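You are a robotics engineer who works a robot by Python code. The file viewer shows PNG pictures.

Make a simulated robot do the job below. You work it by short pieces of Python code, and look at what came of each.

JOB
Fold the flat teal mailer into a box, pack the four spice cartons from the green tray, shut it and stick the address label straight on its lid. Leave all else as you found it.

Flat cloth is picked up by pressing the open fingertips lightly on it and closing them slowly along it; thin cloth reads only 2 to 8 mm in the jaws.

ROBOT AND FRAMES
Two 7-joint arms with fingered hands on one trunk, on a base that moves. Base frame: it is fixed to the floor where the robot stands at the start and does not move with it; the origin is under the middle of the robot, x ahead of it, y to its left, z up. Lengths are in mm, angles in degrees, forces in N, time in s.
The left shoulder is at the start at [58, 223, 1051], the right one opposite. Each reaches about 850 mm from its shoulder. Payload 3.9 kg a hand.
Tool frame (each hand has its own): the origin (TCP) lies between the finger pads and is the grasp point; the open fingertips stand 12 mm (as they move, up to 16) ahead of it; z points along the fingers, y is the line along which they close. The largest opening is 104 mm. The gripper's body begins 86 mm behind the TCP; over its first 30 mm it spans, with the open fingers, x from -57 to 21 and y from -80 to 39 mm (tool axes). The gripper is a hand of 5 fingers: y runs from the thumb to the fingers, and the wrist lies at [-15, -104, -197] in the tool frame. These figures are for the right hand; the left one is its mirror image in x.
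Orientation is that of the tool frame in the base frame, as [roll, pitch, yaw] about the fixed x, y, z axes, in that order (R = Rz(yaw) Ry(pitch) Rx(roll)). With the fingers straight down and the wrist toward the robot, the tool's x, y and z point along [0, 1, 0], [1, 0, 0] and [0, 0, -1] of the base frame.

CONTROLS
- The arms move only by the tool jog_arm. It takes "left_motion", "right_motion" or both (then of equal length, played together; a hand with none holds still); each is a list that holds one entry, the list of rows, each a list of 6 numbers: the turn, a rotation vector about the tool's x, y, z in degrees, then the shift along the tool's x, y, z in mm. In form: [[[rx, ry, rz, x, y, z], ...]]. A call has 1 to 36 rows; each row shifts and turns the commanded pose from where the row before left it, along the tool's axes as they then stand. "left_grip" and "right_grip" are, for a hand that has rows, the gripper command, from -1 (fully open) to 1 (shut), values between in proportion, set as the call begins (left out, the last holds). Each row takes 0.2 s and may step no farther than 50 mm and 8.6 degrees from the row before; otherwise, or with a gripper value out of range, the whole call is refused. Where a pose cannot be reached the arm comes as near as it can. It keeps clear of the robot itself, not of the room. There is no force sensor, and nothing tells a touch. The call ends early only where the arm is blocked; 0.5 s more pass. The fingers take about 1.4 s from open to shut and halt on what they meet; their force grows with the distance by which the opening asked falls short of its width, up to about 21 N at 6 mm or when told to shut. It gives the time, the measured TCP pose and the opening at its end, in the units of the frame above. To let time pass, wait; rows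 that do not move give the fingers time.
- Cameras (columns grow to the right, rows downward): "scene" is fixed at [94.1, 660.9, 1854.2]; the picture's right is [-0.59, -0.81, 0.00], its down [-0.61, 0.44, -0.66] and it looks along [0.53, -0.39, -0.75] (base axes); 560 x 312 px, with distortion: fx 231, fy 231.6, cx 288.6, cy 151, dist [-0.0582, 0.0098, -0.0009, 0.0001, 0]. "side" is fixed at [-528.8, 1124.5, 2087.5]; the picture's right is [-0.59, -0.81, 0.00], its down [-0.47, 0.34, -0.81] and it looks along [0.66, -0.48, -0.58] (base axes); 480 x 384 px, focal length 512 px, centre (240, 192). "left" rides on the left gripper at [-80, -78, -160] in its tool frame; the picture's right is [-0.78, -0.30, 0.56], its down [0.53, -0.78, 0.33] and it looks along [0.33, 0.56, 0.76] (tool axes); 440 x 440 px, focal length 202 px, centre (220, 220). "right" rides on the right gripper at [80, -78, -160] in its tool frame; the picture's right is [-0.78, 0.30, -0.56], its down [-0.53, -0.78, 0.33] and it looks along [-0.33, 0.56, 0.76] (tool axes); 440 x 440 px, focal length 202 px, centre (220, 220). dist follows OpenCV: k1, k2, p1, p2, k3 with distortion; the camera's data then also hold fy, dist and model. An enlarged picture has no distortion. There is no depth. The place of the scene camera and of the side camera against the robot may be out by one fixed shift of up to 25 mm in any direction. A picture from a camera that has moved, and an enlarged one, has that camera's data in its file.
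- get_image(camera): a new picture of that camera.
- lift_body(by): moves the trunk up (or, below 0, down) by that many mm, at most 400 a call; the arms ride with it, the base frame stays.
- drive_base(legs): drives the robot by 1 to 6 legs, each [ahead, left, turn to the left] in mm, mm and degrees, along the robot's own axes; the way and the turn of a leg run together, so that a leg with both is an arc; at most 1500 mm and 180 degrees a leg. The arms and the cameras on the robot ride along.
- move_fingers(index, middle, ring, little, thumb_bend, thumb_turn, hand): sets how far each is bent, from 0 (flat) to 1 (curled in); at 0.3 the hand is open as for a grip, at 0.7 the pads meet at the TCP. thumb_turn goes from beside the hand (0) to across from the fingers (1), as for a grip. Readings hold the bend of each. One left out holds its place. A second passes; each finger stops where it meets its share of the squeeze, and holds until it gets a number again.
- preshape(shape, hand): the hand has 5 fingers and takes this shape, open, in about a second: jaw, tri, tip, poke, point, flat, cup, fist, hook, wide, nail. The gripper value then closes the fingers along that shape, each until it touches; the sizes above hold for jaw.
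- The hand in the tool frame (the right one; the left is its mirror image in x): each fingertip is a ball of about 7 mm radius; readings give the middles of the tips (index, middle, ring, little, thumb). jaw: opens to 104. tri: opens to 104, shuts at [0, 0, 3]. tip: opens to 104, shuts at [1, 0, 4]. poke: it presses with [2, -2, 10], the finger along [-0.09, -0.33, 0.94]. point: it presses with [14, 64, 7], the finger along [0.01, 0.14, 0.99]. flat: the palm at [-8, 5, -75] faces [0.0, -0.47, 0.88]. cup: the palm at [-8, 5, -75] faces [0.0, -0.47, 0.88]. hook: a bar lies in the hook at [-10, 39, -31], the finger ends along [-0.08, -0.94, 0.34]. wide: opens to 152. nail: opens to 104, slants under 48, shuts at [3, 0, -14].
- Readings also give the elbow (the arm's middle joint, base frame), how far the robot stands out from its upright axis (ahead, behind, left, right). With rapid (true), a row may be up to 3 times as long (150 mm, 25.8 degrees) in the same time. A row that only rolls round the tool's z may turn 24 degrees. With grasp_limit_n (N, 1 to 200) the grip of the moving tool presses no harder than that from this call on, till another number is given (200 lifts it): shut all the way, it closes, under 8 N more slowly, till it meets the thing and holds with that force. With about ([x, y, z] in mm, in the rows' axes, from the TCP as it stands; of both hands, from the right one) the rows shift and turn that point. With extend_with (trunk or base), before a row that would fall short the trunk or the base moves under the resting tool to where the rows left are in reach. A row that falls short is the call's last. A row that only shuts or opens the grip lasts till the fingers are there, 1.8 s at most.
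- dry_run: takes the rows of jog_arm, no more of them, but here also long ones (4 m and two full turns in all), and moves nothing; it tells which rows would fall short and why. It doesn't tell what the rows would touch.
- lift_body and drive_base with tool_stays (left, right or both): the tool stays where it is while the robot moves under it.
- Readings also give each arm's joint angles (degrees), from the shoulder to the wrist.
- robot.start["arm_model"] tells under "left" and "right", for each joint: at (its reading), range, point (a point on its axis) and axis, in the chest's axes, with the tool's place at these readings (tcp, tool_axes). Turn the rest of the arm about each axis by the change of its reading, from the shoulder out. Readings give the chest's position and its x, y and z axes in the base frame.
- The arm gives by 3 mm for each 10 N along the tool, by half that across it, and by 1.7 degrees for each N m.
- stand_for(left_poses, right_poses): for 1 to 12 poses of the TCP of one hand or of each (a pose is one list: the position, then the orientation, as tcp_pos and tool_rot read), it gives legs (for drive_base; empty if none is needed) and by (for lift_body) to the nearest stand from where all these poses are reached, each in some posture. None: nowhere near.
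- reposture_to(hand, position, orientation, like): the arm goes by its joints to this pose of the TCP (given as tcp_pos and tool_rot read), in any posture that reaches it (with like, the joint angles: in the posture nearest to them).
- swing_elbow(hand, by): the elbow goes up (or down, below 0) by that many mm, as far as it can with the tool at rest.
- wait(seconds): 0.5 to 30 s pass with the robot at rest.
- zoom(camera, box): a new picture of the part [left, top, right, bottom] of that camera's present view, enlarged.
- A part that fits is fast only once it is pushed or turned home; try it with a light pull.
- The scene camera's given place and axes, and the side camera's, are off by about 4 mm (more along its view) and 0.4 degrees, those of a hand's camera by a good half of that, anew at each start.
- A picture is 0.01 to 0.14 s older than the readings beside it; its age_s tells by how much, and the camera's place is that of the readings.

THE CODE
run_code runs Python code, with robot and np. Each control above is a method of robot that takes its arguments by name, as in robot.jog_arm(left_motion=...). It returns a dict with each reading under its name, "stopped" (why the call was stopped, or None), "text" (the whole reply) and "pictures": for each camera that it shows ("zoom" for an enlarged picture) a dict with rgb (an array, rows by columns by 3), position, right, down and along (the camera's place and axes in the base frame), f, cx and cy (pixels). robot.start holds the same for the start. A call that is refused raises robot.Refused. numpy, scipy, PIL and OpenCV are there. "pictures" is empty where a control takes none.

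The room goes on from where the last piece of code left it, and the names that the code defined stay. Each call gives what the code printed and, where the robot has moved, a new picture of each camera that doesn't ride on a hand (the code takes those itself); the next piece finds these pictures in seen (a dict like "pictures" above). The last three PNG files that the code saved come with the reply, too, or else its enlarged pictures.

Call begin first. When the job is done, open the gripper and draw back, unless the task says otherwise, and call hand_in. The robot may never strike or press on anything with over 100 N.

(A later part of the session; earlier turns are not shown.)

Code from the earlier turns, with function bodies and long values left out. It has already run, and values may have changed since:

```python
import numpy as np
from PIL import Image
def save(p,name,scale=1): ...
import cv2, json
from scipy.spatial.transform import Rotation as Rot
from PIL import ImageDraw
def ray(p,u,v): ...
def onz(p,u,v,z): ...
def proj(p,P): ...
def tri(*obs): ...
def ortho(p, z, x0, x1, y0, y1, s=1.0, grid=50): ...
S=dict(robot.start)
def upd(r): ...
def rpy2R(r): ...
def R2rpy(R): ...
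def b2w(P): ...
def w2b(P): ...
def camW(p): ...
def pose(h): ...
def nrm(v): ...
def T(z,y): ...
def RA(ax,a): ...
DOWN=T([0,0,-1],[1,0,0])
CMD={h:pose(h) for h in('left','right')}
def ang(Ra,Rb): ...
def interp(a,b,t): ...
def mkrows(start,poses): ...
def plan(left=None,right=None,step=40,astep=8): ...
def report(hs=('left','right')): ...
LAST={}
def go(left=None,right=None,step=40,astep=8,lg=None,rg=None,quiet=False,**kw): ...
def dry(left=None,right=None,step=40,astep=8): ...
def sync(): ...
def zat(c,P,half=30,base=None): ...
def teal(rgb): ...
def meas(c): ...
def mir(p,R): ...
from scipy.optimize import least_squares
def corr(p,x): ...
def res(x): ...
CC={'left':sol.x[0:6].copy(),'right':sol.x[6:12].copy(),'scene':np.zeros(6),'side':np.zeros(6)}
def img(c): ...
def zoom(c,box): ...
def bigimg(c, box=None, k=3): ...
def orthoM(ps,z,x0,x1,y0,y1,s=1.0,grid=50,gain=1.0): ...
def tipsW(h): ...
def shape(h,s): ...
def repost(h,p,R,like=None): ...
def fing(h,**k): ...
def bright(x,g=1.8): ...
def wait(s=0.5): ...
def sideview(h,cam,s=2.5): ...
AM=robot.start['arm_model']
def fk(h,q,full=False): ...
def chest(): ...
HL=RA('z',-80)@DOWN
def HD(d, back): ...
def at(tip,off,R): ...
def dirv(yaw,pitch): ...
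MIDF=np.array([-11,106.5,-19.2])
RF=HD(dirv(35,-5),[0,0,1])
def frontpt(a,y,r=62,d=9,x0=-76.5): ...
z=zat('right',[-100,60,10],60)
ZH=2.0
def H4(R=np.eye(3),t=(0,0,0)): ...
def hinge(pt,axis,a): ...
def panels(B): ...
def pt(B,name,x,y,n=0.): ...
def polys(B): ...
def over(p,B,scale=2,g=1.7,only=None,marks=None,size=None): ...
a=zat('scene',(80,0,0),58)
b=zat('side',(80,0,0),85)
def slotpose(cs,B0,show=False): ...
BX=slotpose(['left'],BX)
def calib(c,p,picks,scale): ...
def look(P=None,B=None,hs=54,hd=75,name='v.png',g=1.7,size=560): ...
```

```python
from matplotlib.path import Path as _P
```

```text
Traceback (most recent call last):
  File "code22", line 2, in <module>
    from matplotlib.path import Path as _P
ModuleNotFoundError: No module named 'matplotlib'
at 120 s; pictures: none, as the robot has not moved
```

```python
BS=[0,0.15,0.3,0.5,0.7,0.82,0.96]
TIPS={0:[[11,97.6,-25.6],[9.7,79,-8.5],[6,58,2.8],[6.3,32.6,4.8],[5.7,7,3.9],[3.7,-16,-17.5],[2,-8,-50]],
      1:[[-11,106.5,-19.2],[-10.8,83.4,-2.8],[-11.3,59.3,4],[-11.3,32.9,4.7],[-10.8,7,4.1],[-10,-16,-17],[-9.7,-7.5,-52]],
      2:[[-33,97.7,-24.3],[-30.3,79.2,-8.5],[-27.7,59.3,0],[-27.7,33.5,0],[-28,8,1],[-24,-18,-22],[-25,-12,-56]],
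      3:[[-54,75.5,-38],[-47.6,68.3,-27.5],[-42.7,56,-19],[-44,36,-12],[-42.4,9.9,-12.2],[-32,-12,-30],[-36,-10,-61]]}
MCP=np.array([[6,28,-79],[-11,29,-81],[-27,25,-82],[-42,16,-84.]])
PIPd={0:[[71,-50],[61,-40],[48,-33],[46,-32],[30,-31],[23,-31],[12,-32]],1:[[75,-50],[68,-48],[62,-43],[52,-37],[35,-30],[26,-30],[18,-32]],
      2:[[68,-52],[62,-49],[56,-44],[46,-39],[30,-33],[22,-33],[14,-35]],3:[[50,-58],[46,-55],[42,-52],[36,-49],[24,-44],[16,-44],[8,-45]]}
def lerp(b,arr): arr=np.array(arr,float); return np.array([np.interp(b,BS,arr[:,k]) for k in range(arr.shape[1])])
def handstate(h):
    t=np.array(S[h+'_fingertips'],float)
    if h=='left': t=t*[-1,1,1]
    return dict(b=list(S[h+'_bend']),tips=t)
def hs_make(b,thumb): 
    b=[b]*4 if np.isscalar(b) else b
    return dict(b=list(b),tips=np.array([lerp(b[i],TIPS[i]) for i in range(4)]+[thumb],float))
def spheres(h,hs=None):
    hs=hs or handstate(h); out=[];names=[]
    def cap(n,a,b,r0,r1,k=None):
        a=np.array(a,float);b=np.array(b,float); k=k or max(2,int(np.linalg.norm(b-a)/6)+1)
        for t in np.linspace(0,1,k): out.append(np.r_[a+(b-a)*t,r0+(r1-r0)*t]); names.append(n)
    for i,n in enumerate(['index','middle','ring','little']):
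        tip=hs['tips'][i]; yz=lerp(hs['b'][i],PIPd[i]); pip=np.array([(tip[0]+MCP[i][0])/2,*yz])
        cap(n+'P',MCP[i],pip,10,9); 
        if hs['b'][i]>0.72:
            v=tip-pip; L=np.linalg.norm(v); o=np.sqrt(max(0,24**2-(L/2)**2)); nn=nrm([0,v[2],-v[1]]); dip=(tip+pip)/2+nn*o
            cap(n,pip,dip,9,8); cap(n,dip,tip,8,7)
        else: cap(n,pip,tip,8.5,7)
        cap('palm',MCP[i]+[0,-8,-6],[MCP[i][0]*0.7-4,-40,-118],15,20)
    tt=hs['tips'][4]; cmc=np.array([6,-25,-98.]); v=tt-cmc; L=np.linalg.norm(v)
    o=np.sqrt(max(0,60**2-(L/2)**2)); nn=np.array([0.2,-0.8,0.45]) if tt[0]<25 else np.array([1,-0.3,0.1]); nn=nrm(nn-v*(nn@v)/L**2)
    m=cmc+v*0.45+nn*min(o,28)*0.7; ip=cmc+v*0.8+nn*min(o,28)*0.7
    cap('thenar',cmc,m,16,12); cap('thumb',m,ip,10,9); cap('thumb',ip,tt,9,7.5)
    cap('wrist',[-15,-55,-132],[-15,-104,-197],36,50,6)
    cap('cam',[80,-78,-160],[80,-78,-160],24,24,1); cap('cam',[80,-78,-160],[10,-70,-150],10,10,5)
    o=np.array(out)
    if h=='left': o[:,0]*=-1
    return o,np.array(names)
def polydist(L,Q):
    L=np.array(L,float); d=np.full(len(Q),1e9); ins=np.zeros(len(Q),bool)
    for i in range(len(L)):
        a,b=L[i],L[(i+1)%len(L)]; t=np.clip(((Q-a)@(b-a))/((b-a)@(b-a)),0,1); d=np.minimum(d,np.linalg.norm(Q-a-t[:,None]*(b-a),axis=1))
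        if a[1]!=b[1]: ins^=((a[1]>Q[:,1])!=(b[1]>Q[:,1]))&(Q[:,0]<a[0]+(Q[:,1]-a[1])*(b[0]-a[0])/(b[1]-a[1]))
    return np.where(ins,0,d)
def clear(h,ps,B,hs=None,lim=6,skip=()):
    o,n=spheres(h,hs); C=o[:,:3]@ps[1].T+ps[0]; r=o[:,3]; out={}
    for k,(A,L) in panels(B).items():
        if k in skip: continue
        q=(C-A[:3,3])@A[:3,:3]; d=np.hypot(polydist(L,q[:,:2]),np.maximum(np.abs(q[:,2])-1.3,0))-r
        for nm in set(n[d<lim]): out[k+':'+nm]=round(float(d[n==nm].min()),0)
    d=np.hypot(np.maximum(-116-C[:,0],0),np.maximum(np.maximum(C[:,2],-30-C[:,2]),0))-r
    for nm in set(n[d<lim]): out['table:'+nm]=round(float(d[n==nm].min()),0)
    return dict(sorted(out.items(),key=lambda x:x[1]))
def hh(pl,pr,hl=None,hr=None):
    a,na=spheres('left',hl); b,nb=spheres('right',hr); A=a[:,:3]@pl[1].T+pl[0]; Bq=b[:,:3]@pr[1].T+pr[0]
    d=np.linalg.norm(A[:,None]-Bq[None],axis=2)-a[:,3][:,None]-b[:,3][None]; i,j=np.unravel_index(d.argmin(),d.shape); return round(float(d.min())),str(na[i]),str(nb[j])
def wristd(h,ps):
    c,C=chest(); sh=C@np.array(AM[h]['point'][1])+c; w=ps[0]+ps[1]@np.array([-15 if h=='right' else 15,-104,-197]); return round(float(np.linalg.norm(w-sh)))
print(wristd('left',([20,40,10],HL)))
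HL=RA('z',-88)@DOWN
for x in(-45,-35,-25): print(x,clear('left',(np.array([x,20,13]),HL),dict(BX,F=100),lim=10,skip=['base']))
RF=HD(dirv(55,-5),[0,0,1])
go(right=at([-170,-130,100],MIDF,RF))
r=upd(robot.drive_base(legs=[[80,15,0]])); sync(); print(b2w([*S['robot x, y, heading'][:2],0]),S['robot x, y, heading']); report()
```

```text
610
-45 {'F:thenar': -6.0, 'F:thumb': -4.0, 'F:indexP': 1.0, 'table:index': 2.0, 'table:middle': 2.0, 'table:thumb': 4.0, 'table:ring': 6.0, 'F:index': 7.0, 'F:palm': 9.0}
-35 {'table:index': 2.0, 'table:middle': 2.0, 'F:thenar': 4.0, 'table:thumb': 4.0, 'F:thumb': 6.0, 'table:ring': 6.0}
-25 {'table:index': 2.0, 'table:middle': 2.0, 'table:thumb': 4.0, 'table:ring': 6.0}
right at [-224.4 -188.6   25.2] err [-0.9 -1.4  0.7] ang 0.4 w 38.8 J [63, 73, -109, 118, -115, -17, 171]
[-507.7  -10.3 -780. ] [67.4, 164.0, 24.7]
left at [ 18.4 137.2 168.9] err [0. 0. 0.] ang 0.0 w 104.2 J [62, 34, -51, 108, 38, -95, 52]
right at [-143.6 -174.2   25.1] err [0. 0. 0.] ang 0.0 w 38.8 J [63, 73, -109, 118, -115, -17, 171]
at 124 s; pictures: scene, side
```

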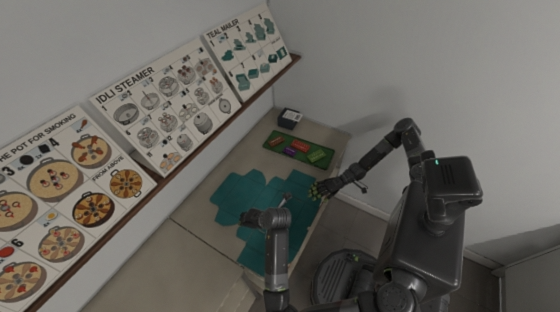

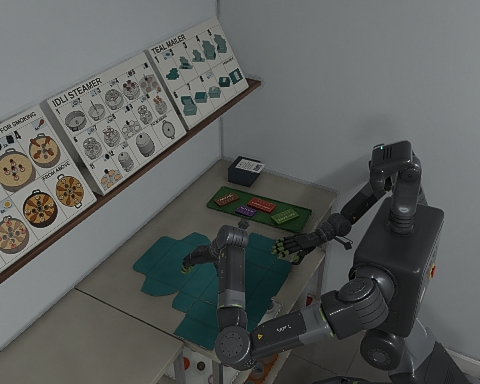

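```python
def bR(B=None): return RA('z',(B or BX).get('yaw',0))
def bx(P,B=None): B=B or BX; return bR(B)@np.asarray(P,float)+[B.get('x',0),B.get('y',0),0]
def pclear(h,ps,B,name,hs=None,sph=None):
    o,n=sph or spheres(h,hs); C=o[:,:3]@ps[1].T+ps[0]; A,L=panels(B)[name]
    q=(C-A[:3,3])@A[:3,:3]; d=np.hypot(polydist(L,q[:,:2]),np.maximum(np.abs(q[:,2])-1.3,0))-o[:,3]; i=d.argmin(); return d[i],n[i],q[i]
def touch(h,R,off,B,name,x,y,side=-1,gap=0,hs=None,info=False):
    # put tool point `off` over panel point (x,y), on the outer (-1) or inner (+1) side, just touching
    sph=spheres(h,hs); n=60.
    for _ in range(80):
        ps=at(pt(B,name,x,y,side*n),off,R); d,nm,q=pclear(h,ps,B,name,sph=sph)
        if d-gap<0.1: break
        n-=max(0.1,(d-gap)*0.9)
    if info: print(name,round(B.get(name,0)),'n',round(n,1),nm,q, clear(h,ps,B,hs,skip=[name],lim=4))
    return ps
go(right=at([-170,-130,130],MIDF,RF))
p,R=CMD['right']; j=S['right_joint angles']
repost('right',p,R,[60,60,-90,120,60,20,-10])
RINGF=np.array([-33,97.3,-24.2])
RF=HD(dirv(45,-5),[0,0,1])
path=[touch('right',RF,RINGF,dict(BX,F=a),'F',-76.5-64,-25,info=True) for a in range(0,121,15)]
pre=(path[0][0]+[-45,-10,-8],RF)
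print(dry(right=[(pre[0]+[0,0,100],RF),pre,(path[0][0]+[0,0,-8],RF)]+path,step=50))
print(dry(left=[(bx([-38,30,100]),HL),(bx([-38,30,10]),HL)]))
```

```text
right at [-222.7 -186.7   56.2] err [0.8 0.5 1.7] ang 0.2 w 38.8 J [59, 86, -110, 131, -117, -17, 165]
right at [-223.8 -186.3   54. ] err [-0.3  0.9 -0.5] ang 0.4 w 38.8 J [33, 86, -84, 130, 59, 16, -12]
F 0 n 14.6 middle [-152.    -5.8   -8.6] {}
F 15 n 11.9 middle [-148.6   -1.5   -8.3] {}
F 30 n 9.7 middle [-149.3   -1.5   -8.4] {}
F 45 n 9.3 ring [-140.1  -24.4   -8.4] {}
F 60 n 9.4 ring [-140.4  -24.4   -8.4] {}
F 75 n 9.4 ring [-140.7  -24.4   -8.4] {}
F 90 n 9.3 ring [-140.9  -24.4   -8.4] {}
F 105 n 9.2 ring [-141.2  -24.4   -8.4] {}
F 120 n 9.0 ring [-141.4  -24.4   -8.4] {}
every row is in reach
right fingertips at the last pose, as now bent (base frame): [[452.0, 345.0, 842.0], [478.0, 348.0, 847.0], [495.0, 332.0, 842.0], [506.0, 299.0, 840.0], [409.0, 314.0, 838.0]]
every row is in reach
left fingertips at the last pose, as now bent (base frame): [[505.0, 331.0, 789.0], [521.0, 339.0, 788.0], [536.0, 345.0, 792.0], [548.0, 355.0, 811.0], [458.0, 439.0, 789.0]]
at 129 s; pictures: scene, side
```

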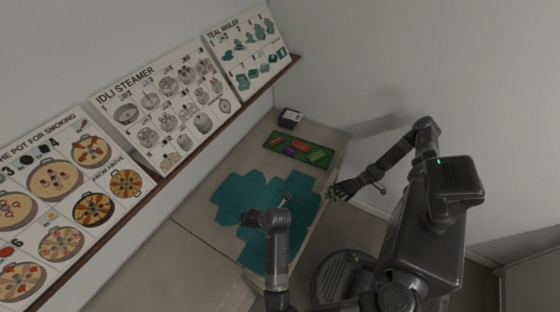

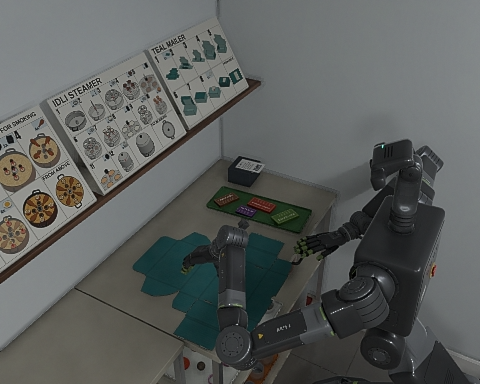

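```python
HL=RA('z',-88)@DOWN
go(left=[(bx([-35,25,120]),HL),(bx([-35,25,25]),HL)],step=40)
go(left=(bx([-35,25,8]),HL),step=6)
path=[touch('right',RF,RINGF,dict(BX,F=a),'F',-76.5-63,-48) for a in range(0,91,10)]
pre=(path[0][0]+[-45,-10,-8],RF)
go(right=[(pre[0]+[0,0,100],RF),pre])
go(right=[(path[0][0]+[0,0,-6],RF)]+path[:5],step=12); report(['left'])
go(right=path[5:],step=12); report(['left'])
look(B=dict(BX,F=90))
save(over(img('left'),dict(BX,F=90)),'a.png')
```

```text
left at [-31.8  13.3  26.8] err [ 2.  -1.3  1.8] ang 0.2 w 104.2 J [55, 24, -59, 83, 79, -69, -44]
left at [-32.5  13.7  13.6] err [ 1.3 -0.8  5.6] ang 0.6 w 103.6 J [53, 24, -60, 82, 78, -67, -45]
right at [-250.7  -94.1  -93.6] err [0.9 2.  1.5] ang 0.2 w 38.8 J [12, 55, -82, 112, 93, 30, -62]
right at [-198.9  -86.   -39.8] err [-1.1 -0.2 -0.7] ang 0.3 w 38.8 J [22, 57, -82, 120, 117, 26, -78]
left at [-33.2  14.3  15.4] err [ 0.6 -0.3  7.4] ang 1.2 w 103.8 J [53, 24, -59, 82, 79, -67, -46]
right at [-153.3  -82.9   -7.4] err [-0.4  1.4  2.1] ang 0.5 w 38.8 J [32, 57, -83, 120, 130, 24, -84]
left at [-31.9  14.8  14.2] err [2.  0.3 6.2] ang 0.9 w 98.9 J [53, 24, -59, 82, 78, -67, -45]
at 141 s; pictures: scene, side, v.png, a.png
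```

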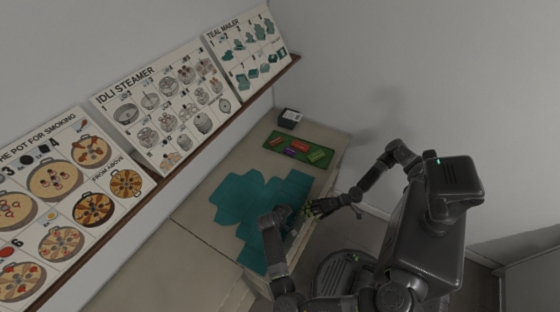

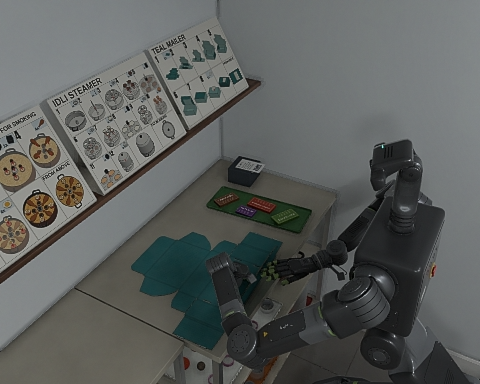

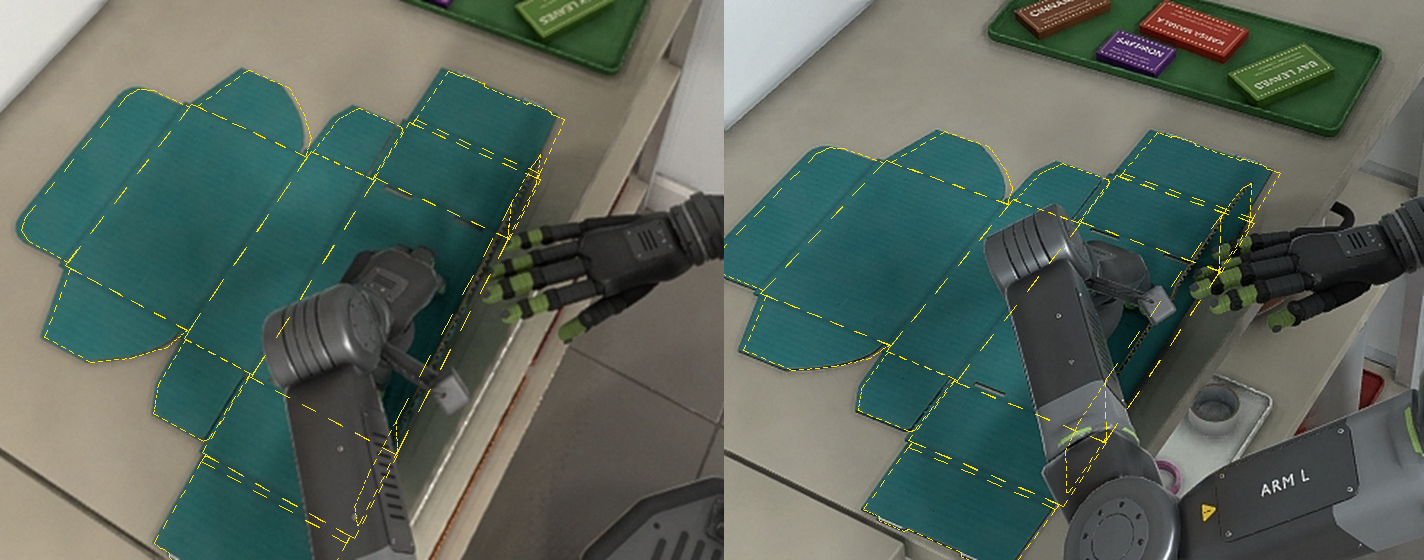

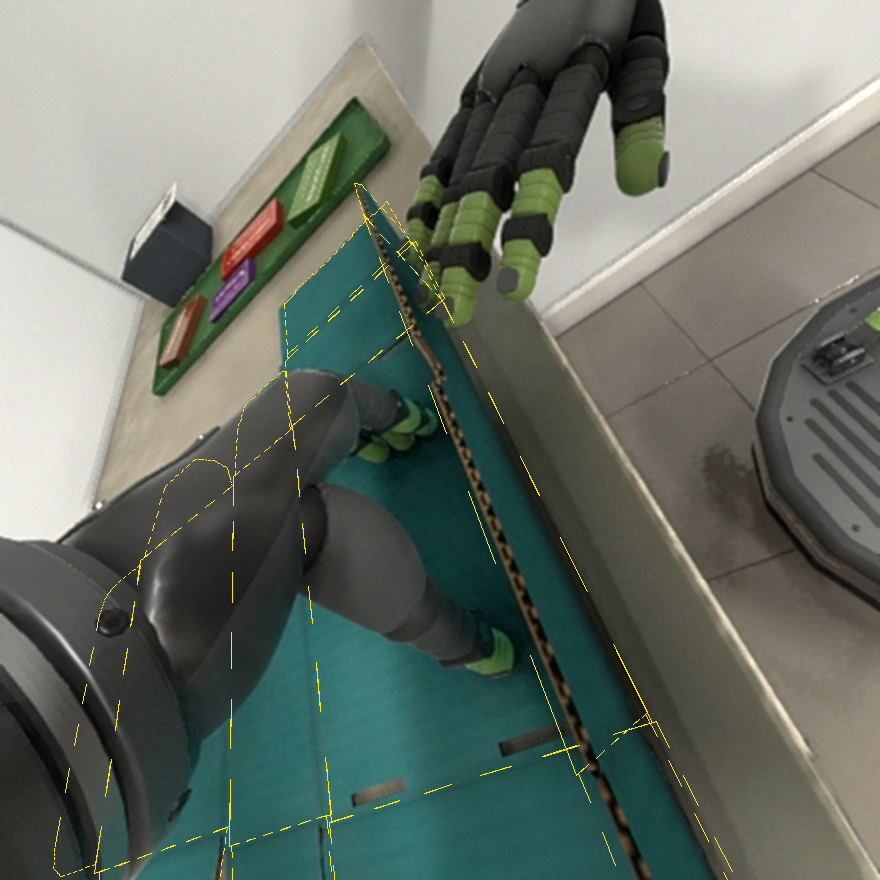

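```python
go(right=[touch('right',RF,RINGF,dict(BX,F=a),'F',-76.5-63,-48,gap=3) for a in (75,60,45,35)],step=15)
L=img('left'); save(over(L,dict(BX,x=6,F=60)),'a.png')
look(B=dict(BX,x=6,F=60))
```

```text
right at [-199.3  -85.1  -42.4] err [0.6 0.8 0.7] ang 0.1 w 38.8 J [22, 56, -82, 119, 115, 26, -77]
at 143 s; pictures: scene, side, a.png, v.png
```

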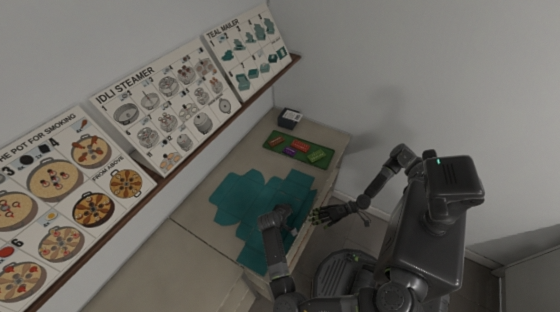

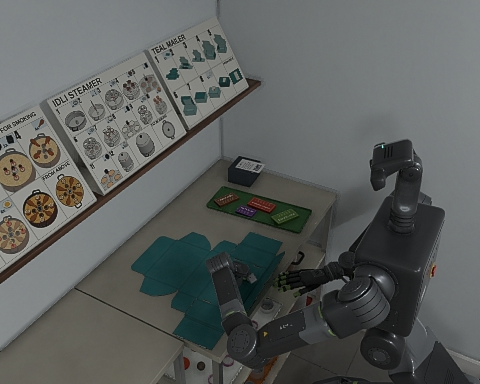

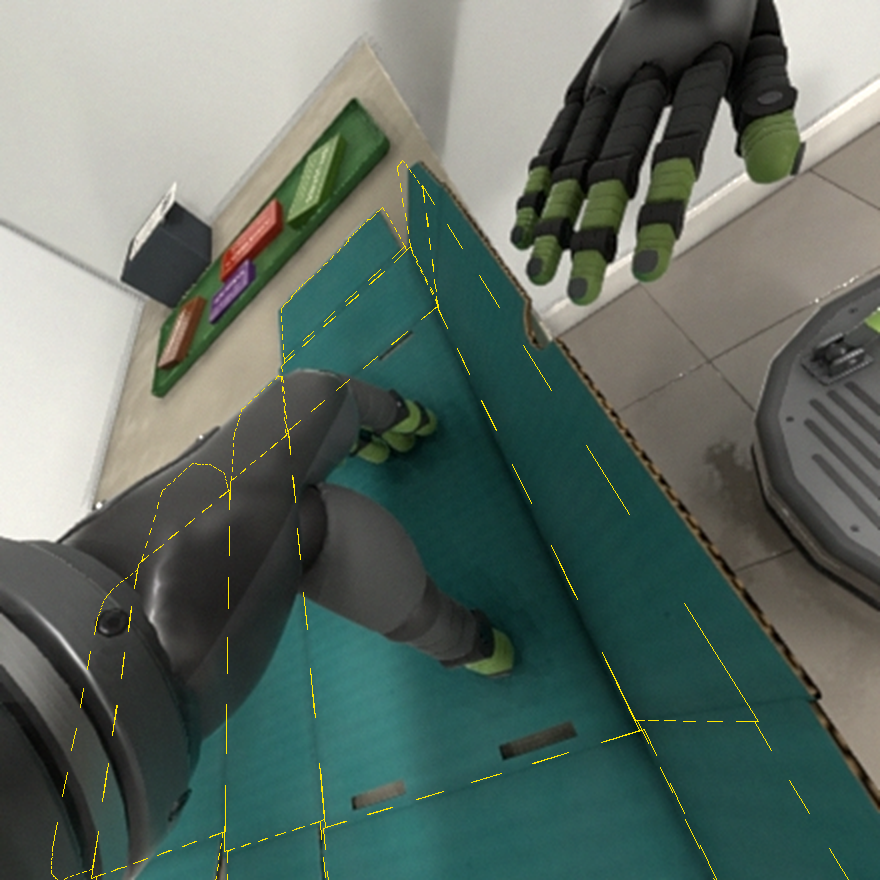

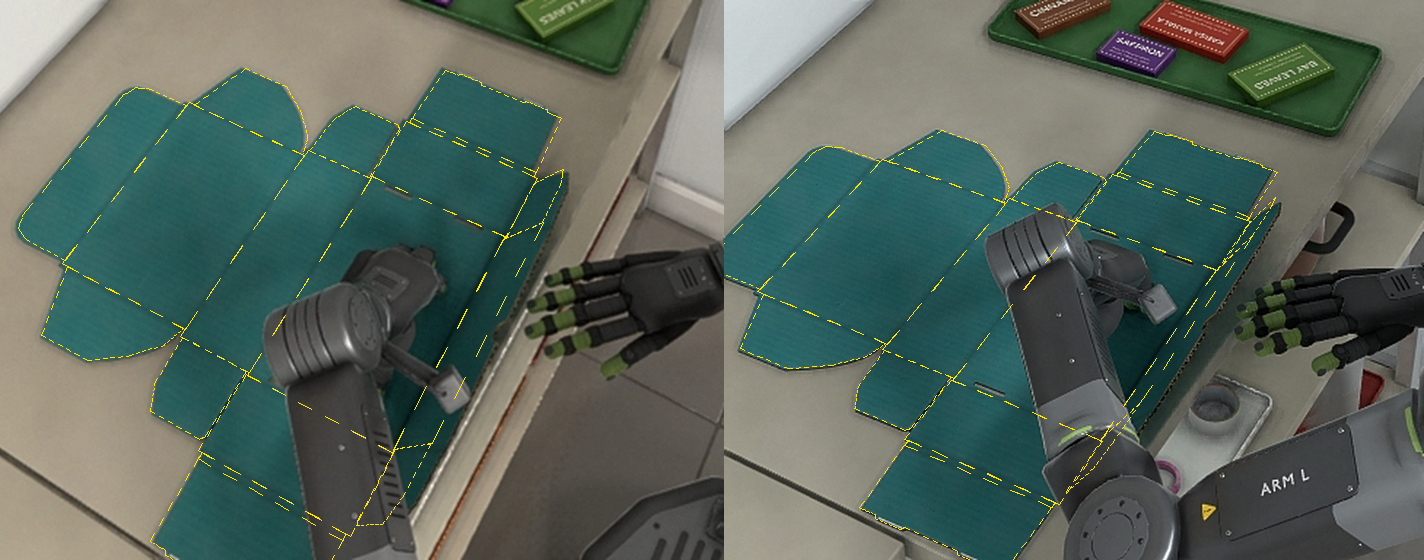

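```python
def fit(B,keys,picks,prior=None):
    # pick: (picture, scale, panel, (x,y[,n]) or ((x,y),(x,y)) for a line, (u,v))
    def f(v):
        Bq=dict(B); Bq.update(zip(keys,v)); o=[]
        for p,s,nm,xy,uv in picks:
            if np.ndim(xy[0])==0: o+=list(proj(p,pt(Bq,nm,*xy))*s-uv)
            else:
                a,b=pt(Bq,nm,*xy[0]),pt(Bq,nm,*xy[1]); O,d=ray(p,uv[0]/s,uv[1]/s); n=nrm(np.cross(a-O,b-O)); o.append((d@n)*p['f']*s)
        return np.r_[o,[(v[i]-B.get(k,0))*0.02 for i,k in enumerate(keys)]]
    s=least_squares(f,[B.get(k,0.) for k in keys]); Bq=dict(B); Bq.update(zip(keys,[round(float(x),1) for x in s.x])); print({k:Bq[k] for k in keys},'res',s.fun[:-len(keys)]); return Bq
BX['x']=6
BX=fit(dict(BX,F=50),['F'],[(L,2,'F',(-152.5,117.5,1),(813,699)),(L,2,'F',((-152.5,117.5,1),(-152.5,-117.5,1)),(600,398))])
```

```text
{'F': 50.2} res [ 0.4 -0.1  0.7]
at 143 s; pictures: none, as the robot has not moved
```

```python
print(clear('left',(bx([25,25,13]),HL),dict(BX,F=142),lim=15,skip=['base']))
go(left=[(bx([-35,25,25]),HL),(bx([28,25,25]),HL)],step=25)
go(left=(bx([28,25,8]),HL),step=6)
def Rfp(a): return HD(dirv(45,-5-max(0,a-60)*0.3),[0,0,1])
path=[touch('right',Rfp(a),RINGF,dict(BX,F=a),'F',-76.5-61,-48,info=True) for a in (45,55,65,75,85,95,105,115,125,135)]
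print(hh(CMD['left'],path[-1]))
go(right=path,step=12); report(['left'])
L=img('left'); A=over(L,dict(BX,F=135),1.7)
go(right=[touch('right',Rfp(a),RINGF,dict(BX,F=a),'F',-76.5-61,-48,gap=3) for a in (120,105,90,75,65)],step=15)
L2=img('left'); save(np.hstack([A,over(L2,dict(BX,F=90),1.7)]),'a.png')
```

```text
{'table:index': 2.0, 'table:middle': 2.0, 'table:thumb': 3.0, 'table:ring': 6.0}
left at [34.  16.  24.8] err [ 0.9 -0.7 -0.2] ang 0.1 w 103.9 J [60, 16, -57, 62, 82, -71, -56]
left at [35.2 14.6 13.2] err [ 2.1 -2.1  5.2] ang 0.9 w 102.7 J [59, 15, -57, 61, 82, -69, -58]
F 45 n 9.0 ring [-137.9  -48.    -8.4] {}
F 55 n 8.9 ring [-138.   -48.    -8.4] {}
F 65 n 8.8 ring [-138.   -48.    -8.4] {}
F 75 n 8.7 ring [-138.1  -47.9   -8.4] {}
F 85 n 8.6 ring [-138.1  -47.9   -8.4] {}
F 95 n 8.6 ring [-138.2  -47.9   -8.4] {}
F 105 n 8.5 ring [-138.2  -47.9   -8.4] {}
F 115 n 8.4 ring [-138.2  -47.9   -8.4] {}
F 125 n 8.3 ring [-138.2  -47.8   -8.4] {}
F 135 n 8.2 ring [-138.2  -47.8   -8.4] {}
(51, 'indexP', 'ring')
right at [-118.4  -99.8   10. ] err [ 0.4 -0.6  2.2] ang 0.6 w 38.8 J [101, 36, -146, 122, 164, 35, -66]
left at [35.6 15.2 11.7] err [ 2.5 -1.5  3.7] ang 1.0 w 98.2 J [59, 16, -58, 61, 83, -68, -58]
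right at [-179.3  -86.9  -20.9] err [-0.7 -0.3  0. ] ang 0.1 w 38.8 J [64, 52, -127, 122, 122, 45, -63]
at 150 s; pictures: scene, side, a.png
```

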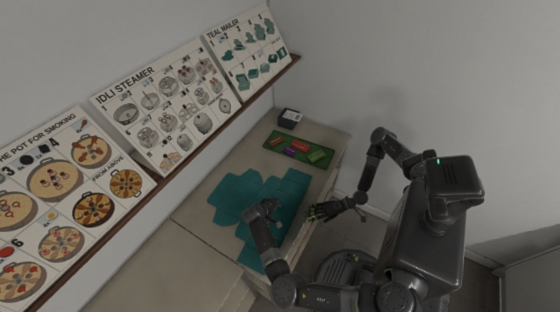

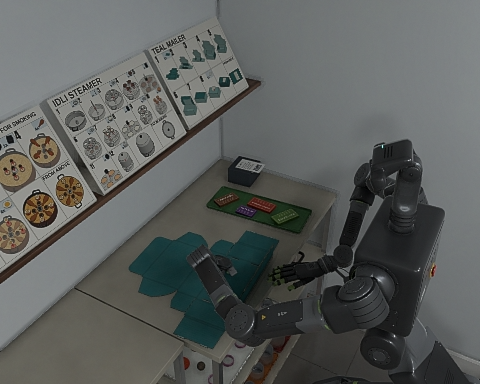

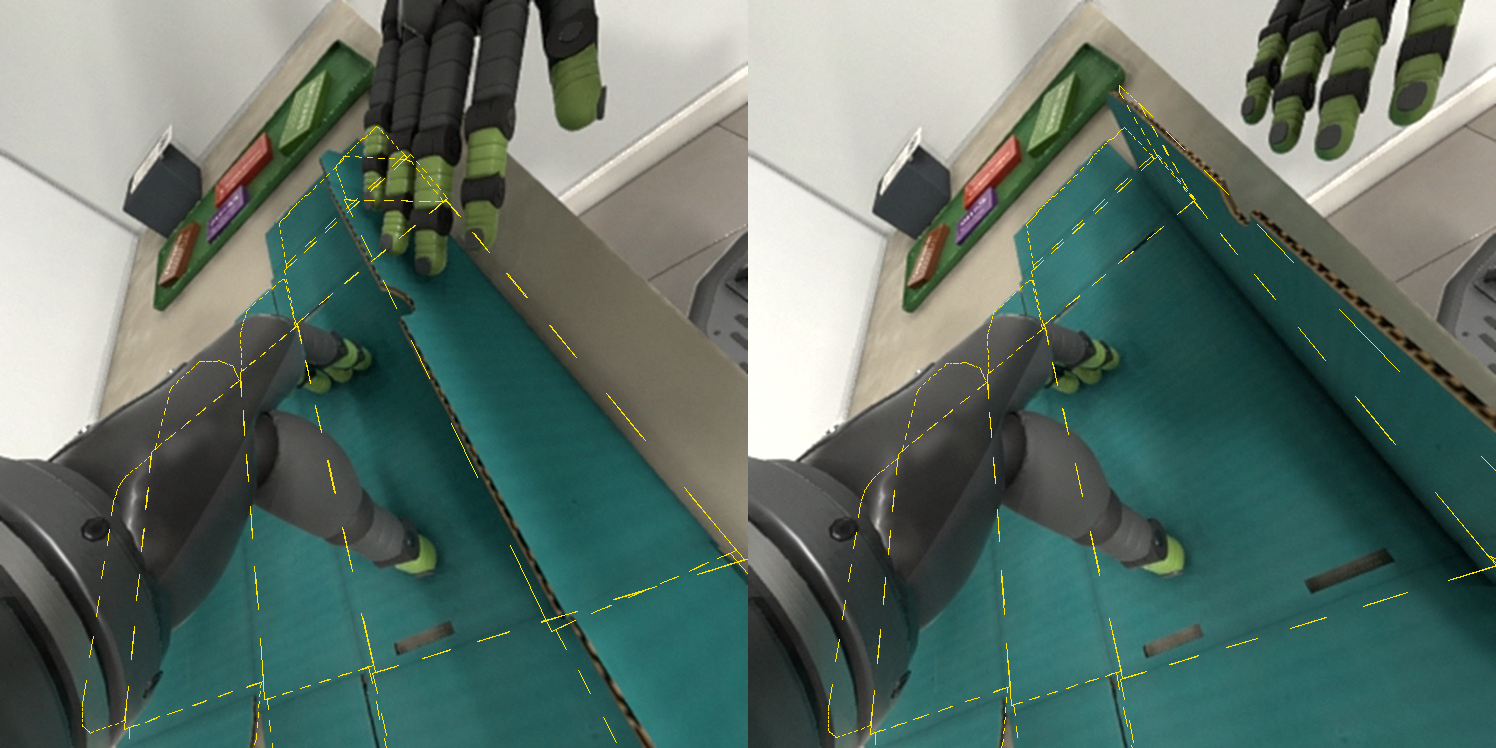

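```python
tl=((-152.5,117.5),(-152.5,-117.5))
Bq=fit(dict(BX,F=130),['x','y','yaw','F'],[(L,1.7,'base',(40.5,114.3,1),(424,638)),(L,1.7,'IR',(71,-280,1),(266,233)),(L,1.7,'base',((-76.5,117),(-76.5,-117)),(620,437)),(L,1.7,'F',tl,(440,392)),(L,1.7,'F',tl,(560,610))])
BX=fit(dict(BX,F=85),['x','y','yaw','F'],[(L2,1.7,'base',(40.5,114.3,1),(425,640)),(L2,1.7,'base',(-40.5,114.3,1),(601,570)),(L2,1.7,'base',(-40.5,-114.3,1),(397,242)),(L2,1.7,'IR',(71,-280,1),(266,233)),(L2,1.7,'F',tl,(652,335)),(L2,1.7,'F',tl,(540,238))])
go(left=[(bx([20,25,60]),HL),([-20,200,200],DOWN)],right=at([-170,-130,130],MIDF,RF))
look(B=BX)
```

```text
{'x': 15.1, 'y': -11.2, 'yaw': 4.1, 'F': 124.2} res [-0.4 -0.2  0.9  1.6 -0.5 -0.8  0.7]
{'x': 12.9, 'y': -12.6, 'yaw': 3.7, 'F': 82.5} res [-0.1 -1.5  1.1  0.8 -2.9  1.8  2.4 -0.4  0.6 -0.7]
left at [-18.8 197.9 199.4] err [ 1.2 -2.1 -0.6] ang 0.2 w 98.7 J [61, 47, -48, 118, 47, -94, 52]
right at [-232.2 -177.5   54.7] err [ 0.4 -0.5  0.2] ang 0.0 w 38.8 J [62, 83, -122, 136, 100, 30, -53]
at 154 s; pictures: scene, side, v.png
```

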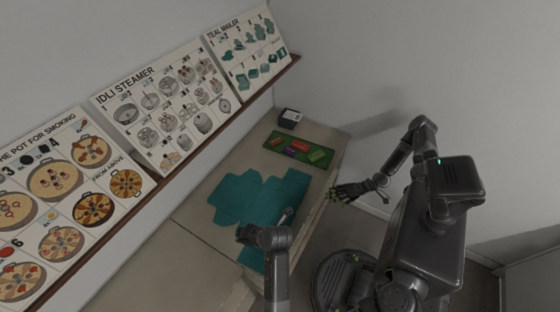

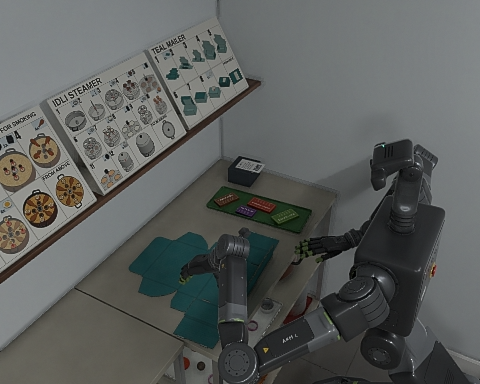

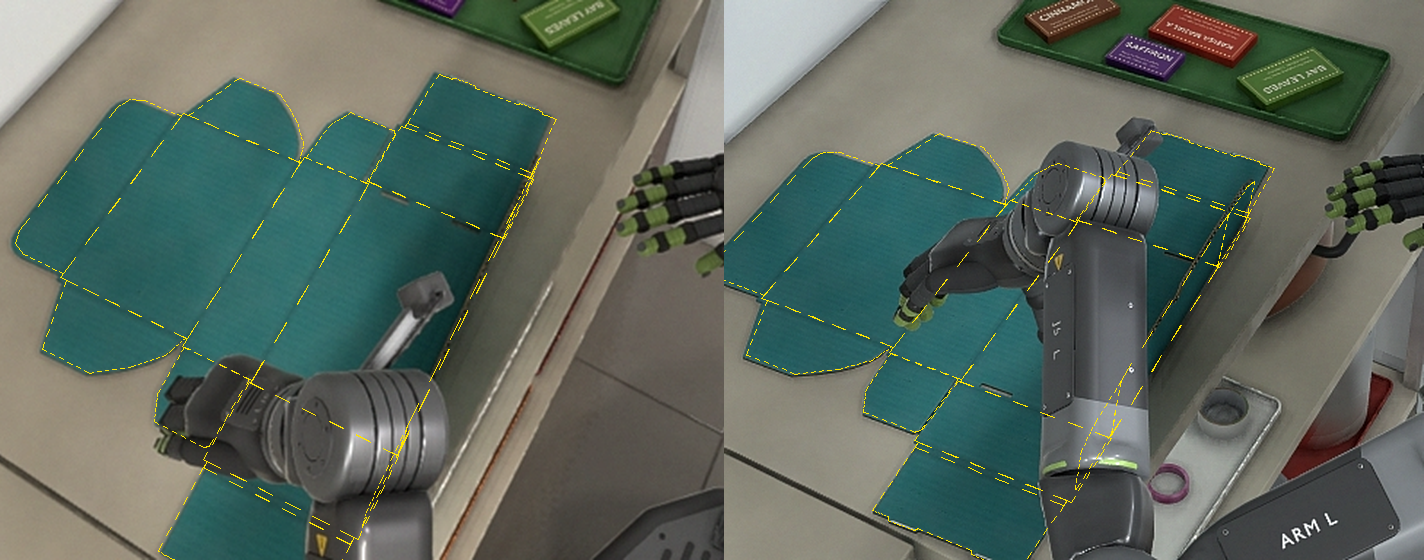

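```python
print(chest(), S['trunk travel left (down, up)'])
def ik(h,ps,q0=None,ch=None,w=0.02):
    c,C=ch or chest(); p=C.T@(ps[0]-c); Q=C.T@ps[1]; q=np.array(q0 if q0 is not None else S[h+'_joint angles'],float)
    rg=np.array(AM[h]['range']); lo,hi=rg[:,0]+2,rg[:,1]-2; q=np.clip(q,lo,hi); mid=(lo+hi)/2
    for it in range(80):
        P,R,pts,axs=fk(h,q,True); e=np.r_[(p-P)/200,Rot.from_matrix(Q@R.T).as_rotvec()]
        J=np.vstack([np.cross(axs,P-pts).T/200,axs.T])
        free=np.ones(7,bool)
        for _ in range(3):
            Jf=J*free; Ji=Jf.T@np.linalg.inv(Jf@Jf.T+1e-3*np.eye(6)); dq=Ji@e
            if it<50: dq+=(np.eye(7)-Ji@Jf)@(-free*0.3*((q-mid)/(hi-lo)*2)**3) if False else (np.eye(7)-Ji@Jf)@(-0.3*free*((q-mid)/(hi-lo)*2)**3)
            bad=((q<=lo+1e-6)&(dq<0))|((q>=hi-1e-6)&(dq>0))
            if not bad.any(): break
            free&=~bad
        dq*=min(1,0.4/max(1e-9,np.abs(dq).max())); q=np.clip(q+np.degrees(dq),lo,hi)
        if it>12 and np.abs(dq).max()<2e-3: break
    P,R,pts,axs=fk(h,q,True)
    return q,np.linalg.norm(p-P)+ang(R,Q)*3,C@pts[3]+c
def ikall(h,ps,ch=None):
    out=[]
    for q0 in([60,40,-60,100,60,-60,30],[60,40,-60,100,-100,60,-120],[40,50,-60,100,60,40,-40],[40,50,-60,100,-60,-40,100],[40,50,-60,100,100,40,120],[40,50,-60,100,-60,-40,-100]):
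        q,e,el=ik(h,ps,q0,ch)
        if e<3 and not any(np.abs(q-o).max()<25 for o,_ in out): out.append((q,el))
    return [(np.round(q).astype(int).tolist(),np.round(el).astype(int).tolist()) for q,el in out]
def stand(x,y,hd,dz=0):
    # chest pose for a stand in the work frame; dz from the present trunk height setting of +100
    z=380+dz; off=np.interp(z,[100,277,380,500],[75,18,-14,-50]); pit=np.interp(z,[100,277,380,500],[20,9.7,3.9,0])
    Rz=RA('z',hd); return np.array([x,y,z])+Rz@[off,0,0], Rz@RA('y',pit)
B0=dict(BX,x=-35,y=-10,yaw=0)
for st in[(-508,-10,0,0),(-508,-10,0,-100),(-470,-10,15,-100)]:
    ch=stand(*st); print(st)
    for a in(15,60,90,131):
        Bq=dict(B0,B=a); n=panels(Bq)['B'][0][:3,2]
        d=nrm(np.array([0,1,0])+n*(0.2 if a>30 else -0.2)); R=HD(d,-n)
        ps=at(pt(Bq,'B',135,-80,-9),MIDF,R); print(a,ikall('right',ps,ch))
```

```text
(array([-523.6,   -8. ,  384.2]), array([[ 1.,  0.,  0.],
       [-0.,  1., -0.],
       [-0.,  0.,  1.]])) [-279.0, 113.0]
(-508, -10, 0, 0)
15 []
60 []
90 []
131 [([56, 16, -25, 21, 96, -109, -64], [-222, -316, 199]), ([63, 21, -76, 21, -37, 101, 111], [-213, -335, 223]), ([73, 19, -137, 21, -161, -99, -80], [-195, -326, 254])]
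(-508, -10, 0, -100)
15 [([55, 18, -11, 47, 113, -95, 76], [-218, -331, 68]), ([61, 29, -45, 47, -36, 84, -112], [-215, -381, 103]), ([89, 32, -122, 47, -151, -83, 41], [-173, -393, 212])]
60 []
90 [([68, 24, -50, 32, 139, -113, -12], [-185, -353, 127]), ([79, 27, -92, 32, -8, 109, 157], [-172, -364, 167]), ([88, 24, -127, 32, -160, -110, -32], [-157, -354, 200])]
131 [([55, 33, -36, 63, 120, -99, -38], [-243, -402, 87]), ([78, 43, -88, 63, -24, 84, 125], [-218, -443, 184]), ([104, 33, -144, 63, -162, -83, -79], [-173, -404, 280])]
(-470, -10, 15, -100)
15 [([26, 34, 6, 77, 122, -88, 85], [-218, -365, 21]), ([28, 50, -16, 77, -35, 75, -107], [-211, -428, 76]), ([83, 66, -109, 77, -161, -70, 37], [-147, -458, 225])]
60 [([37, 33, -2, 58, 133, -113, 31], [-174, -346, 39]), ([38, 39, -13, 58, -38, 108, -153], [-172, -370, 56]), ([81, 54, -115, 58, 19, 102, 170], [-106, -408, 201]), ([80, 54, -112, 58, -162, -102, -9], [-109, -410, 198])]
90 [([33, 42, -10, 70, 133, -106, 3], [-191, -393, 58]), ([72, 63, -91, 70, -5, 92, 152], [-144, -447, 197]), ([101, 56, -140, 70, -162, -94, -45], [-104, -418, 263])]
131 [([21, 52, -9, 88, 127, -92, -34], [-233, -444, 79]), ([60, 73, -74, 88, -22, 74, 123], [-192, -486, 205])]
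at 154 s; pictures: none, as the robot has not moved
```

```python
THF=[42,55,-45]
hsF=hs_make(0,THF); hs15=hs_make(0.15,THF)
MID15=np.array([-10.8,83.4,-2.8])
def backpose(Bq,phi,roll=0,hs=hsF,off=MIDF,r=45,y=-75,gap=0,info=False):
    A=panels(Bq)['B'][0]; n=A[:3,2]; ey=A[:3,1]
    d=nrm(ey*np.cos(np.radians(phi))+n*np.sin(np.radians(phi))); R=RA(ey,roll)@HD(d,-n)
    return touch('right',R,off,Bq,'B',76.5+r,y,hs=hs,gap=gap,info=info)
def tilt(ps,axis,a,about):
    Q=RA(axis,a); return (about+Q@(ps[0]-about),Q@ps[1])
B0=dict(BX,x=-35,y=-5,yaw=-8)
for a in(30,45,60,90,110,133):
    ps=backpose(dict(B0,B=a),0,hs=hs15,off=MID15,r=58,info=True); print('   wrist',ps[0]+ps[1]@[-15,-104,-197])
HLL=lambda B,p=-20:bR(B)@HD(dirv(-88,p),[0,0,1])
MIDFL=MIDF*[-1,1,1]
for x in(-35,-25,-15):
  for p in(-15,-22):
    print(x,p,clear('left',at(bx([x,40,10],B0),MIDFL,HLL(B0,p)),dict(B0,B=135),hs=hsF,lim=12,skip=['base']))
for st in[(-508,-10,0,0),(-508,-10,0,-80),(-470,-10,0,-40),(-470,-10,0,-80),(-470,-10,10,-60)]:
    ch=stand(*st); print(st)
    for a in(30,60,90,133):
        ps=backpose(dict(B0,B=a),0,hs=hs15,off=MID15,r=58); print(a,ikall('right',ps,ch))
    print('L low',ikall('left',at(bx([-25,40,10],B0),MIDFL,HLL(B0)),ch)[:2])
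    print('L hold',ikall('left',(bx([20,30,10],B0),bR(B0)@HL),ch)[:2])
```

```text
B 30 n 8.4 middle [134.5 -75.   -8.4] {'table:wrist': -50.0, 'table:palm': -19.0, 'table:ringP': -10.0, 'table:littleP': -10.0, 'table:middleP': -9.0, 'table:little': -8.0, 'table:ring': -8.0, 'table:middle': -7.0, 'table:indexP': 1.0, 'lid:index': 2.0}
   wrist [  59.7 -364.5   -6.9]
B 45 n 8.4 middle [134.5 -75.   -8.4] {'table:wrist': -39.0, 'table:palm': -14.0, 'table:littleP': -10.0, 'table:little': -7.0, 'table:ringP': -2.0, 'table:ring': 0.0, 'lid:index': 2.0}
   wrist [  59.7 -364.5   10.8]
B 60 n 8.4 middle [134.5 -75.   -8.4] {'table:wrist': -22.0, 'table:palm': -4.0, 'table:littleP': 1.0, 'lid:index': 2.0, 'table:little': 2.0}
   wrist [  55.2 -363.9   27.9]
B 90 n 8.4 middle [134.5 -75.   -8.4] {'lid:index': 2.0}
   wrist [  34.  -360.9   55.8]
B 110 n 8.4 middle [134.5 -75.   -8.4] {'lid:index': 2.0}
   wrist [  13.3 -358.    66.7]
B 133 n 8.4 middle [134.5 -75.   -8.4] {'lid:index': 2.0}
   wrist [ -13.3 -354.3   69.6]
-35 -15 {'eFL:thenar': -13.0, 'eFL:thumb': 0.0, 'F:thumb': 3.0, 'table:middle': 3.0, 'table:thumb': 4.0, 'table:ring': 4.0, 'SL:thenar': 5.0, 'table:index': 5.0, 'table:thenar': 6.0, 'eFL:palm': 8.0, 'IL:wrist': 8.0, 'table:little': 8.0, 'SL:thumb': 9.0, 'mL:thenar': 10.0, 'table:wrist': 11.0}
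-35 -22 {'eFL:thenar': -13.0, 'eFL:thumb': -2.0, 'F:thumb': 2.0, 'table:middle': 3.0, 'table:ring': 5.0, 'table:index': 7.0, 'eFL:palm': 10.0, 'table:little': 12.0}
-25 -15 {'eFL:thenar': -12.0, 'eFL:thumb': -10.0, 'F:thumb': -7.0, 'SL:thenar': 3.0, 'table:thumb': 3.0, 'table:middle': 3.0, 'SL:thumb': 4.0, 'table:ring': 4.0, 'table:index': 5.0, 'table:thenar': 6.0, 'IL:wrist': 8.0, 'table:little': 8.0, 'mL:thenar': 10.0, 'table:wrist': 11.0}
-25 -22 {'eFL:thenar': -12.0, 'eFL:thumb': -10.0, 'F:thumb': -8.0, 'table:middle': 3.0, 'table:ring': 5.0, 'eBL:palm': 7.0, 'table:index': 7.0, 'dL:palm': 10.0, 'table:little': 12.0}
-15 -15 {'F:thumb': -9.0, 'eFL:thumb': -9.0, 'eFL:thenar': -5.0, 'SL:thumb': 1.0, 'SL:thenar': 3.0, 'table:thumb': 3.0, 'table:middle': 3.0, 'table:ring': 4.0, 'table:index': 5.0, 'eBL:palm': 6.0, 'table:thenar': 6.0, 'IL:wrist': 8.0, 'table:little': 8.0, 'mL:thenar': 10.0, 'table:wrist': 11.0}
-15 -22 {'F:thumb': -9.0, 'eFL:thumb': -9.0, 'eFL:thenar': -3.0, 'eBL:palm': -2.0, 'table:middle': 3.0, 'eBL:littleP': 4.0, 'table:ring': 5.0, 'dL:palm': 7.0, 'table:index': 7.0, 'B:littleP': 8.0, 'B:little': 10.0, 'SL:thumb': 10.0, 'dL:littleP': 11.0, 'table:little': 12.0}
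(-508, -10, 0, 0)
30 []
60 []
90 [([49, 14, -8, 26, 101, -105, -19], [-243, -310, 168]), ([60, 24, -82, 26, -10, 94, 150], [-227, -350, 210]), ([69, 22, -126, 26, -151, -95, -39], [-207, -342, 239])]
133 [([35, 23, -19, 56, 110, -89, -50], [-311, -356, 127]), ([55, 38, -79, 56, -19, 71, 112], [-271, -422, 214]), ([77, 34, -128, 56, -157, -72, -88], [-220, -405, 286])]
L low [([37, 32, -38, 70, 100, -77, -87], [-313, 373, 149]), ([91, 30, -145, 70, -162, -50, -134], [-197, 368, 346])]
L hold [([59, 21, -62, 71, 86, -71, -59], [-222, 313, 209]), ([75, 25, -91, 71, -71, 55, 118], [-194, 331, 281])]
(-508, -10, 0, -80)
30 [([52, 13, 0, 34, 109, -102, 49], [-226, -306, 75]), ([55, 23, -37, 34, -36, 93, -137], [-226, -348, 95]), ([76, 27, -117, 34, -146, -93, 22], [-186, -367, 171])]
60 [([48, 18, -10, 47, 116, -100, 27], [-244, -330, 67]), ([51, 25, -28, 47, -47, 93, -158], [-243, -362, 84]), ([84, 32, -124, 47, 32, 89, 170], [-185, -393, 211]), ([82, 33, -120, 47, -152, -88, -9], [-189, -396, 206])]
90 [([44, 24, -16, 61, 119, -94, 3], [-269, -361, 59]), ([76, 42, -97, 61, 2, 77, 152], [-224, -439, 195]), ([89, 39, -124, 61, -157, -79, -39], [-199, -425, 239])]
133 [([35, 31, -19, 78, 115, -84, -34], [-313, -395, 49]), ([67, 51, -84, 78, -16, 62, 119], [-268, -475, 182]), ([95, 45, -129, 78, -161, -62, -84], [-220, -457, 266])]
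L low [([43, 41, -39, 88, 104, -76, -74], [-300, 417, 95]), ([67, 51, -77, 88, -52, 57, 97], [-270, 455, 183])]
L hold [([71, 27, -64, 85, 91, -73, -47], [-189, 345, 166]), ([90, 30, -93, 85, -69, 56, 129], [-170, 360, 250])]
(-470, -10, 0, -40)
30 [([45, 13, 0, 33, 109, -103, 45], [-219, -307, 100]), ([48, 22, -36, 33, -37, 94, -142], [-216, -347, 118]), ([69, 27, -117, 33, -146, -94, 17], [-171, -366, 190])]
60 [([41, 18, -10, 48, 117, -100, 22], [-240, -333, 90]), ([43, 24, -27, 48, -48, 94, -162], [-238, -361, 105]), ([71, 35, -110, 48, 19, 86, 170], [-182, -404, 213]), ([75, 33, -120, 48, -152, -88, -14], [-172, -398, 227])]
90 [([36, 24, -17, 62, 119, -94, -2], [-268, -363, 84]), ([68, 43, -95, 62, 1, 76, 148], [-212, -442, 214]), ([82, 39, -124, 62, -157, -78, -44], [-180, -427, 260])]
133 [([27, 31, -19, 79, 115, -83, -39], [-314, -395, 77]), ([58, 51, -81, 79, -17, 61, 115], [-257, -476, 203]), ([87, 46, -129, 79, -161, -61, -90], [-200, -458, 285])]
L low [([34, 41, -38, 89, 102, -73, -77], [-299, 418, 119]), ([58, 52, -76, 89, -54, 54, 93], [-260, 457, 205])]
L hold [([63, 29, -65, 90, 87, -70, -46], [-181, 354, 183]), ([84, 32, -96, 90, -73, 50, 131], [-152, 368, 274])]
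(-470, -10, 0, -80)
30 [([40, 17, -5, 53, 119, -96, 55], [-238, -327, 39]), ([44, 27, -31, 53, -38, 87, -132], [-235, -376, 65]), ([77, 36, -116, 53, -149, -85, 16], [-168, -413, 187])]
60 [([39, 22, -11, 62, 121, -95, 31], [-248, -351, 42]), ([41, 28, -23, 62, -48, 90, -153], [-246, -379, 58]), ([80, 41, -113, 62, 21, 80, 170], [-178, -436, 208]), ([83, 40, -119, 62, -155, -81, -13], [-171, -432, 218])]
90 [([36, 27, -15, 73, 121, -91, 6], [-269, -379, 43]), ([34, 18, -1, 73, -72, 100, -170], [-266, -334, 23]), ([75, 49, -98, 73, 2, 71, 150], [-210, -467, 201]), ([90, 45, -124, 73, -159, -73, -42], [-182, -453, 247])]
133 [([28, 34, -17, 88, 116, -81, -32], [-310, -411, 42]), ([65, 56, -83, 88, -16, 57, 118], [-255, -495, 186]), ([96, 51, -130, 88, -162, -57, -87], [-203, -477, 272])]
L low [([38, 45, -38, 97, 104, -72, -71], [-290, 436, 95]), ([63, 56, -76, 97, -54, 54, 99], [-256, 473, 185])]
L hold [([70, 31, -66, 95, 90, -71, -41], [-163, 365, 163]), ([91, 34, -96, 95, -71, 51, 135], [-142, 379, 259])]
(-470, -10, 10, -60)
30 [([29, 23, 6, 58, 120, -96, 54], [-237, -326, 44]), ([31, 34, -17, 58, -39, 87, -133], [-233, -376, 70]), ([70, 49, -110, 58, -150, -84, 11], [-152, -420, 203])]
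60 [([27, 27, 1, 67, 122, -95, 29], [-247, -351, 49]), ([28, 33, -9, 67, -49, 90, -154], [-246, -376, 63]), ([68, 55, -100, 67, 15, 78, 169], [-171, -446, 212]), ([76, 54, -114, 67, -157, -80, -16], [-157, -439, 231])]
90 [([22, 33, -2, 78, 122, -90, 4], [-269, -380, 54]), ([24, 18, 16, 78, -76, 105, -170], [-263, -309, 25]), ([64, 61, -90, 78, 2, 70, 146], [-197, -471, 218]), ([82, 59, -119, 78, -162, -72, -45], [-169, -460, 259])]
133 [([13, 37, -2, 92, 117, -81, -35], [-311, -410, 57]), ([49, 67, -73, 92, -12, 56, 112], [-240, -497, 213]), ([92, 64, -131, 92, -162, -57, -92], [-185, -478, 287])]
L low [([47, 32, -48, 84, 102, -76, -76], [-304, 408, 105]), ([67, 40, -81, 84, -54, 59, 95], [-274, 447, 185])]
L hold [([70, 16, -69, 82, 90, -73, -50], [-197, 339, 176]), ([88, 19, -96, 82, -68, 54, 127], [-175, 355, 262])]
at 154 s; pictures: none, as the robot has not moved
```

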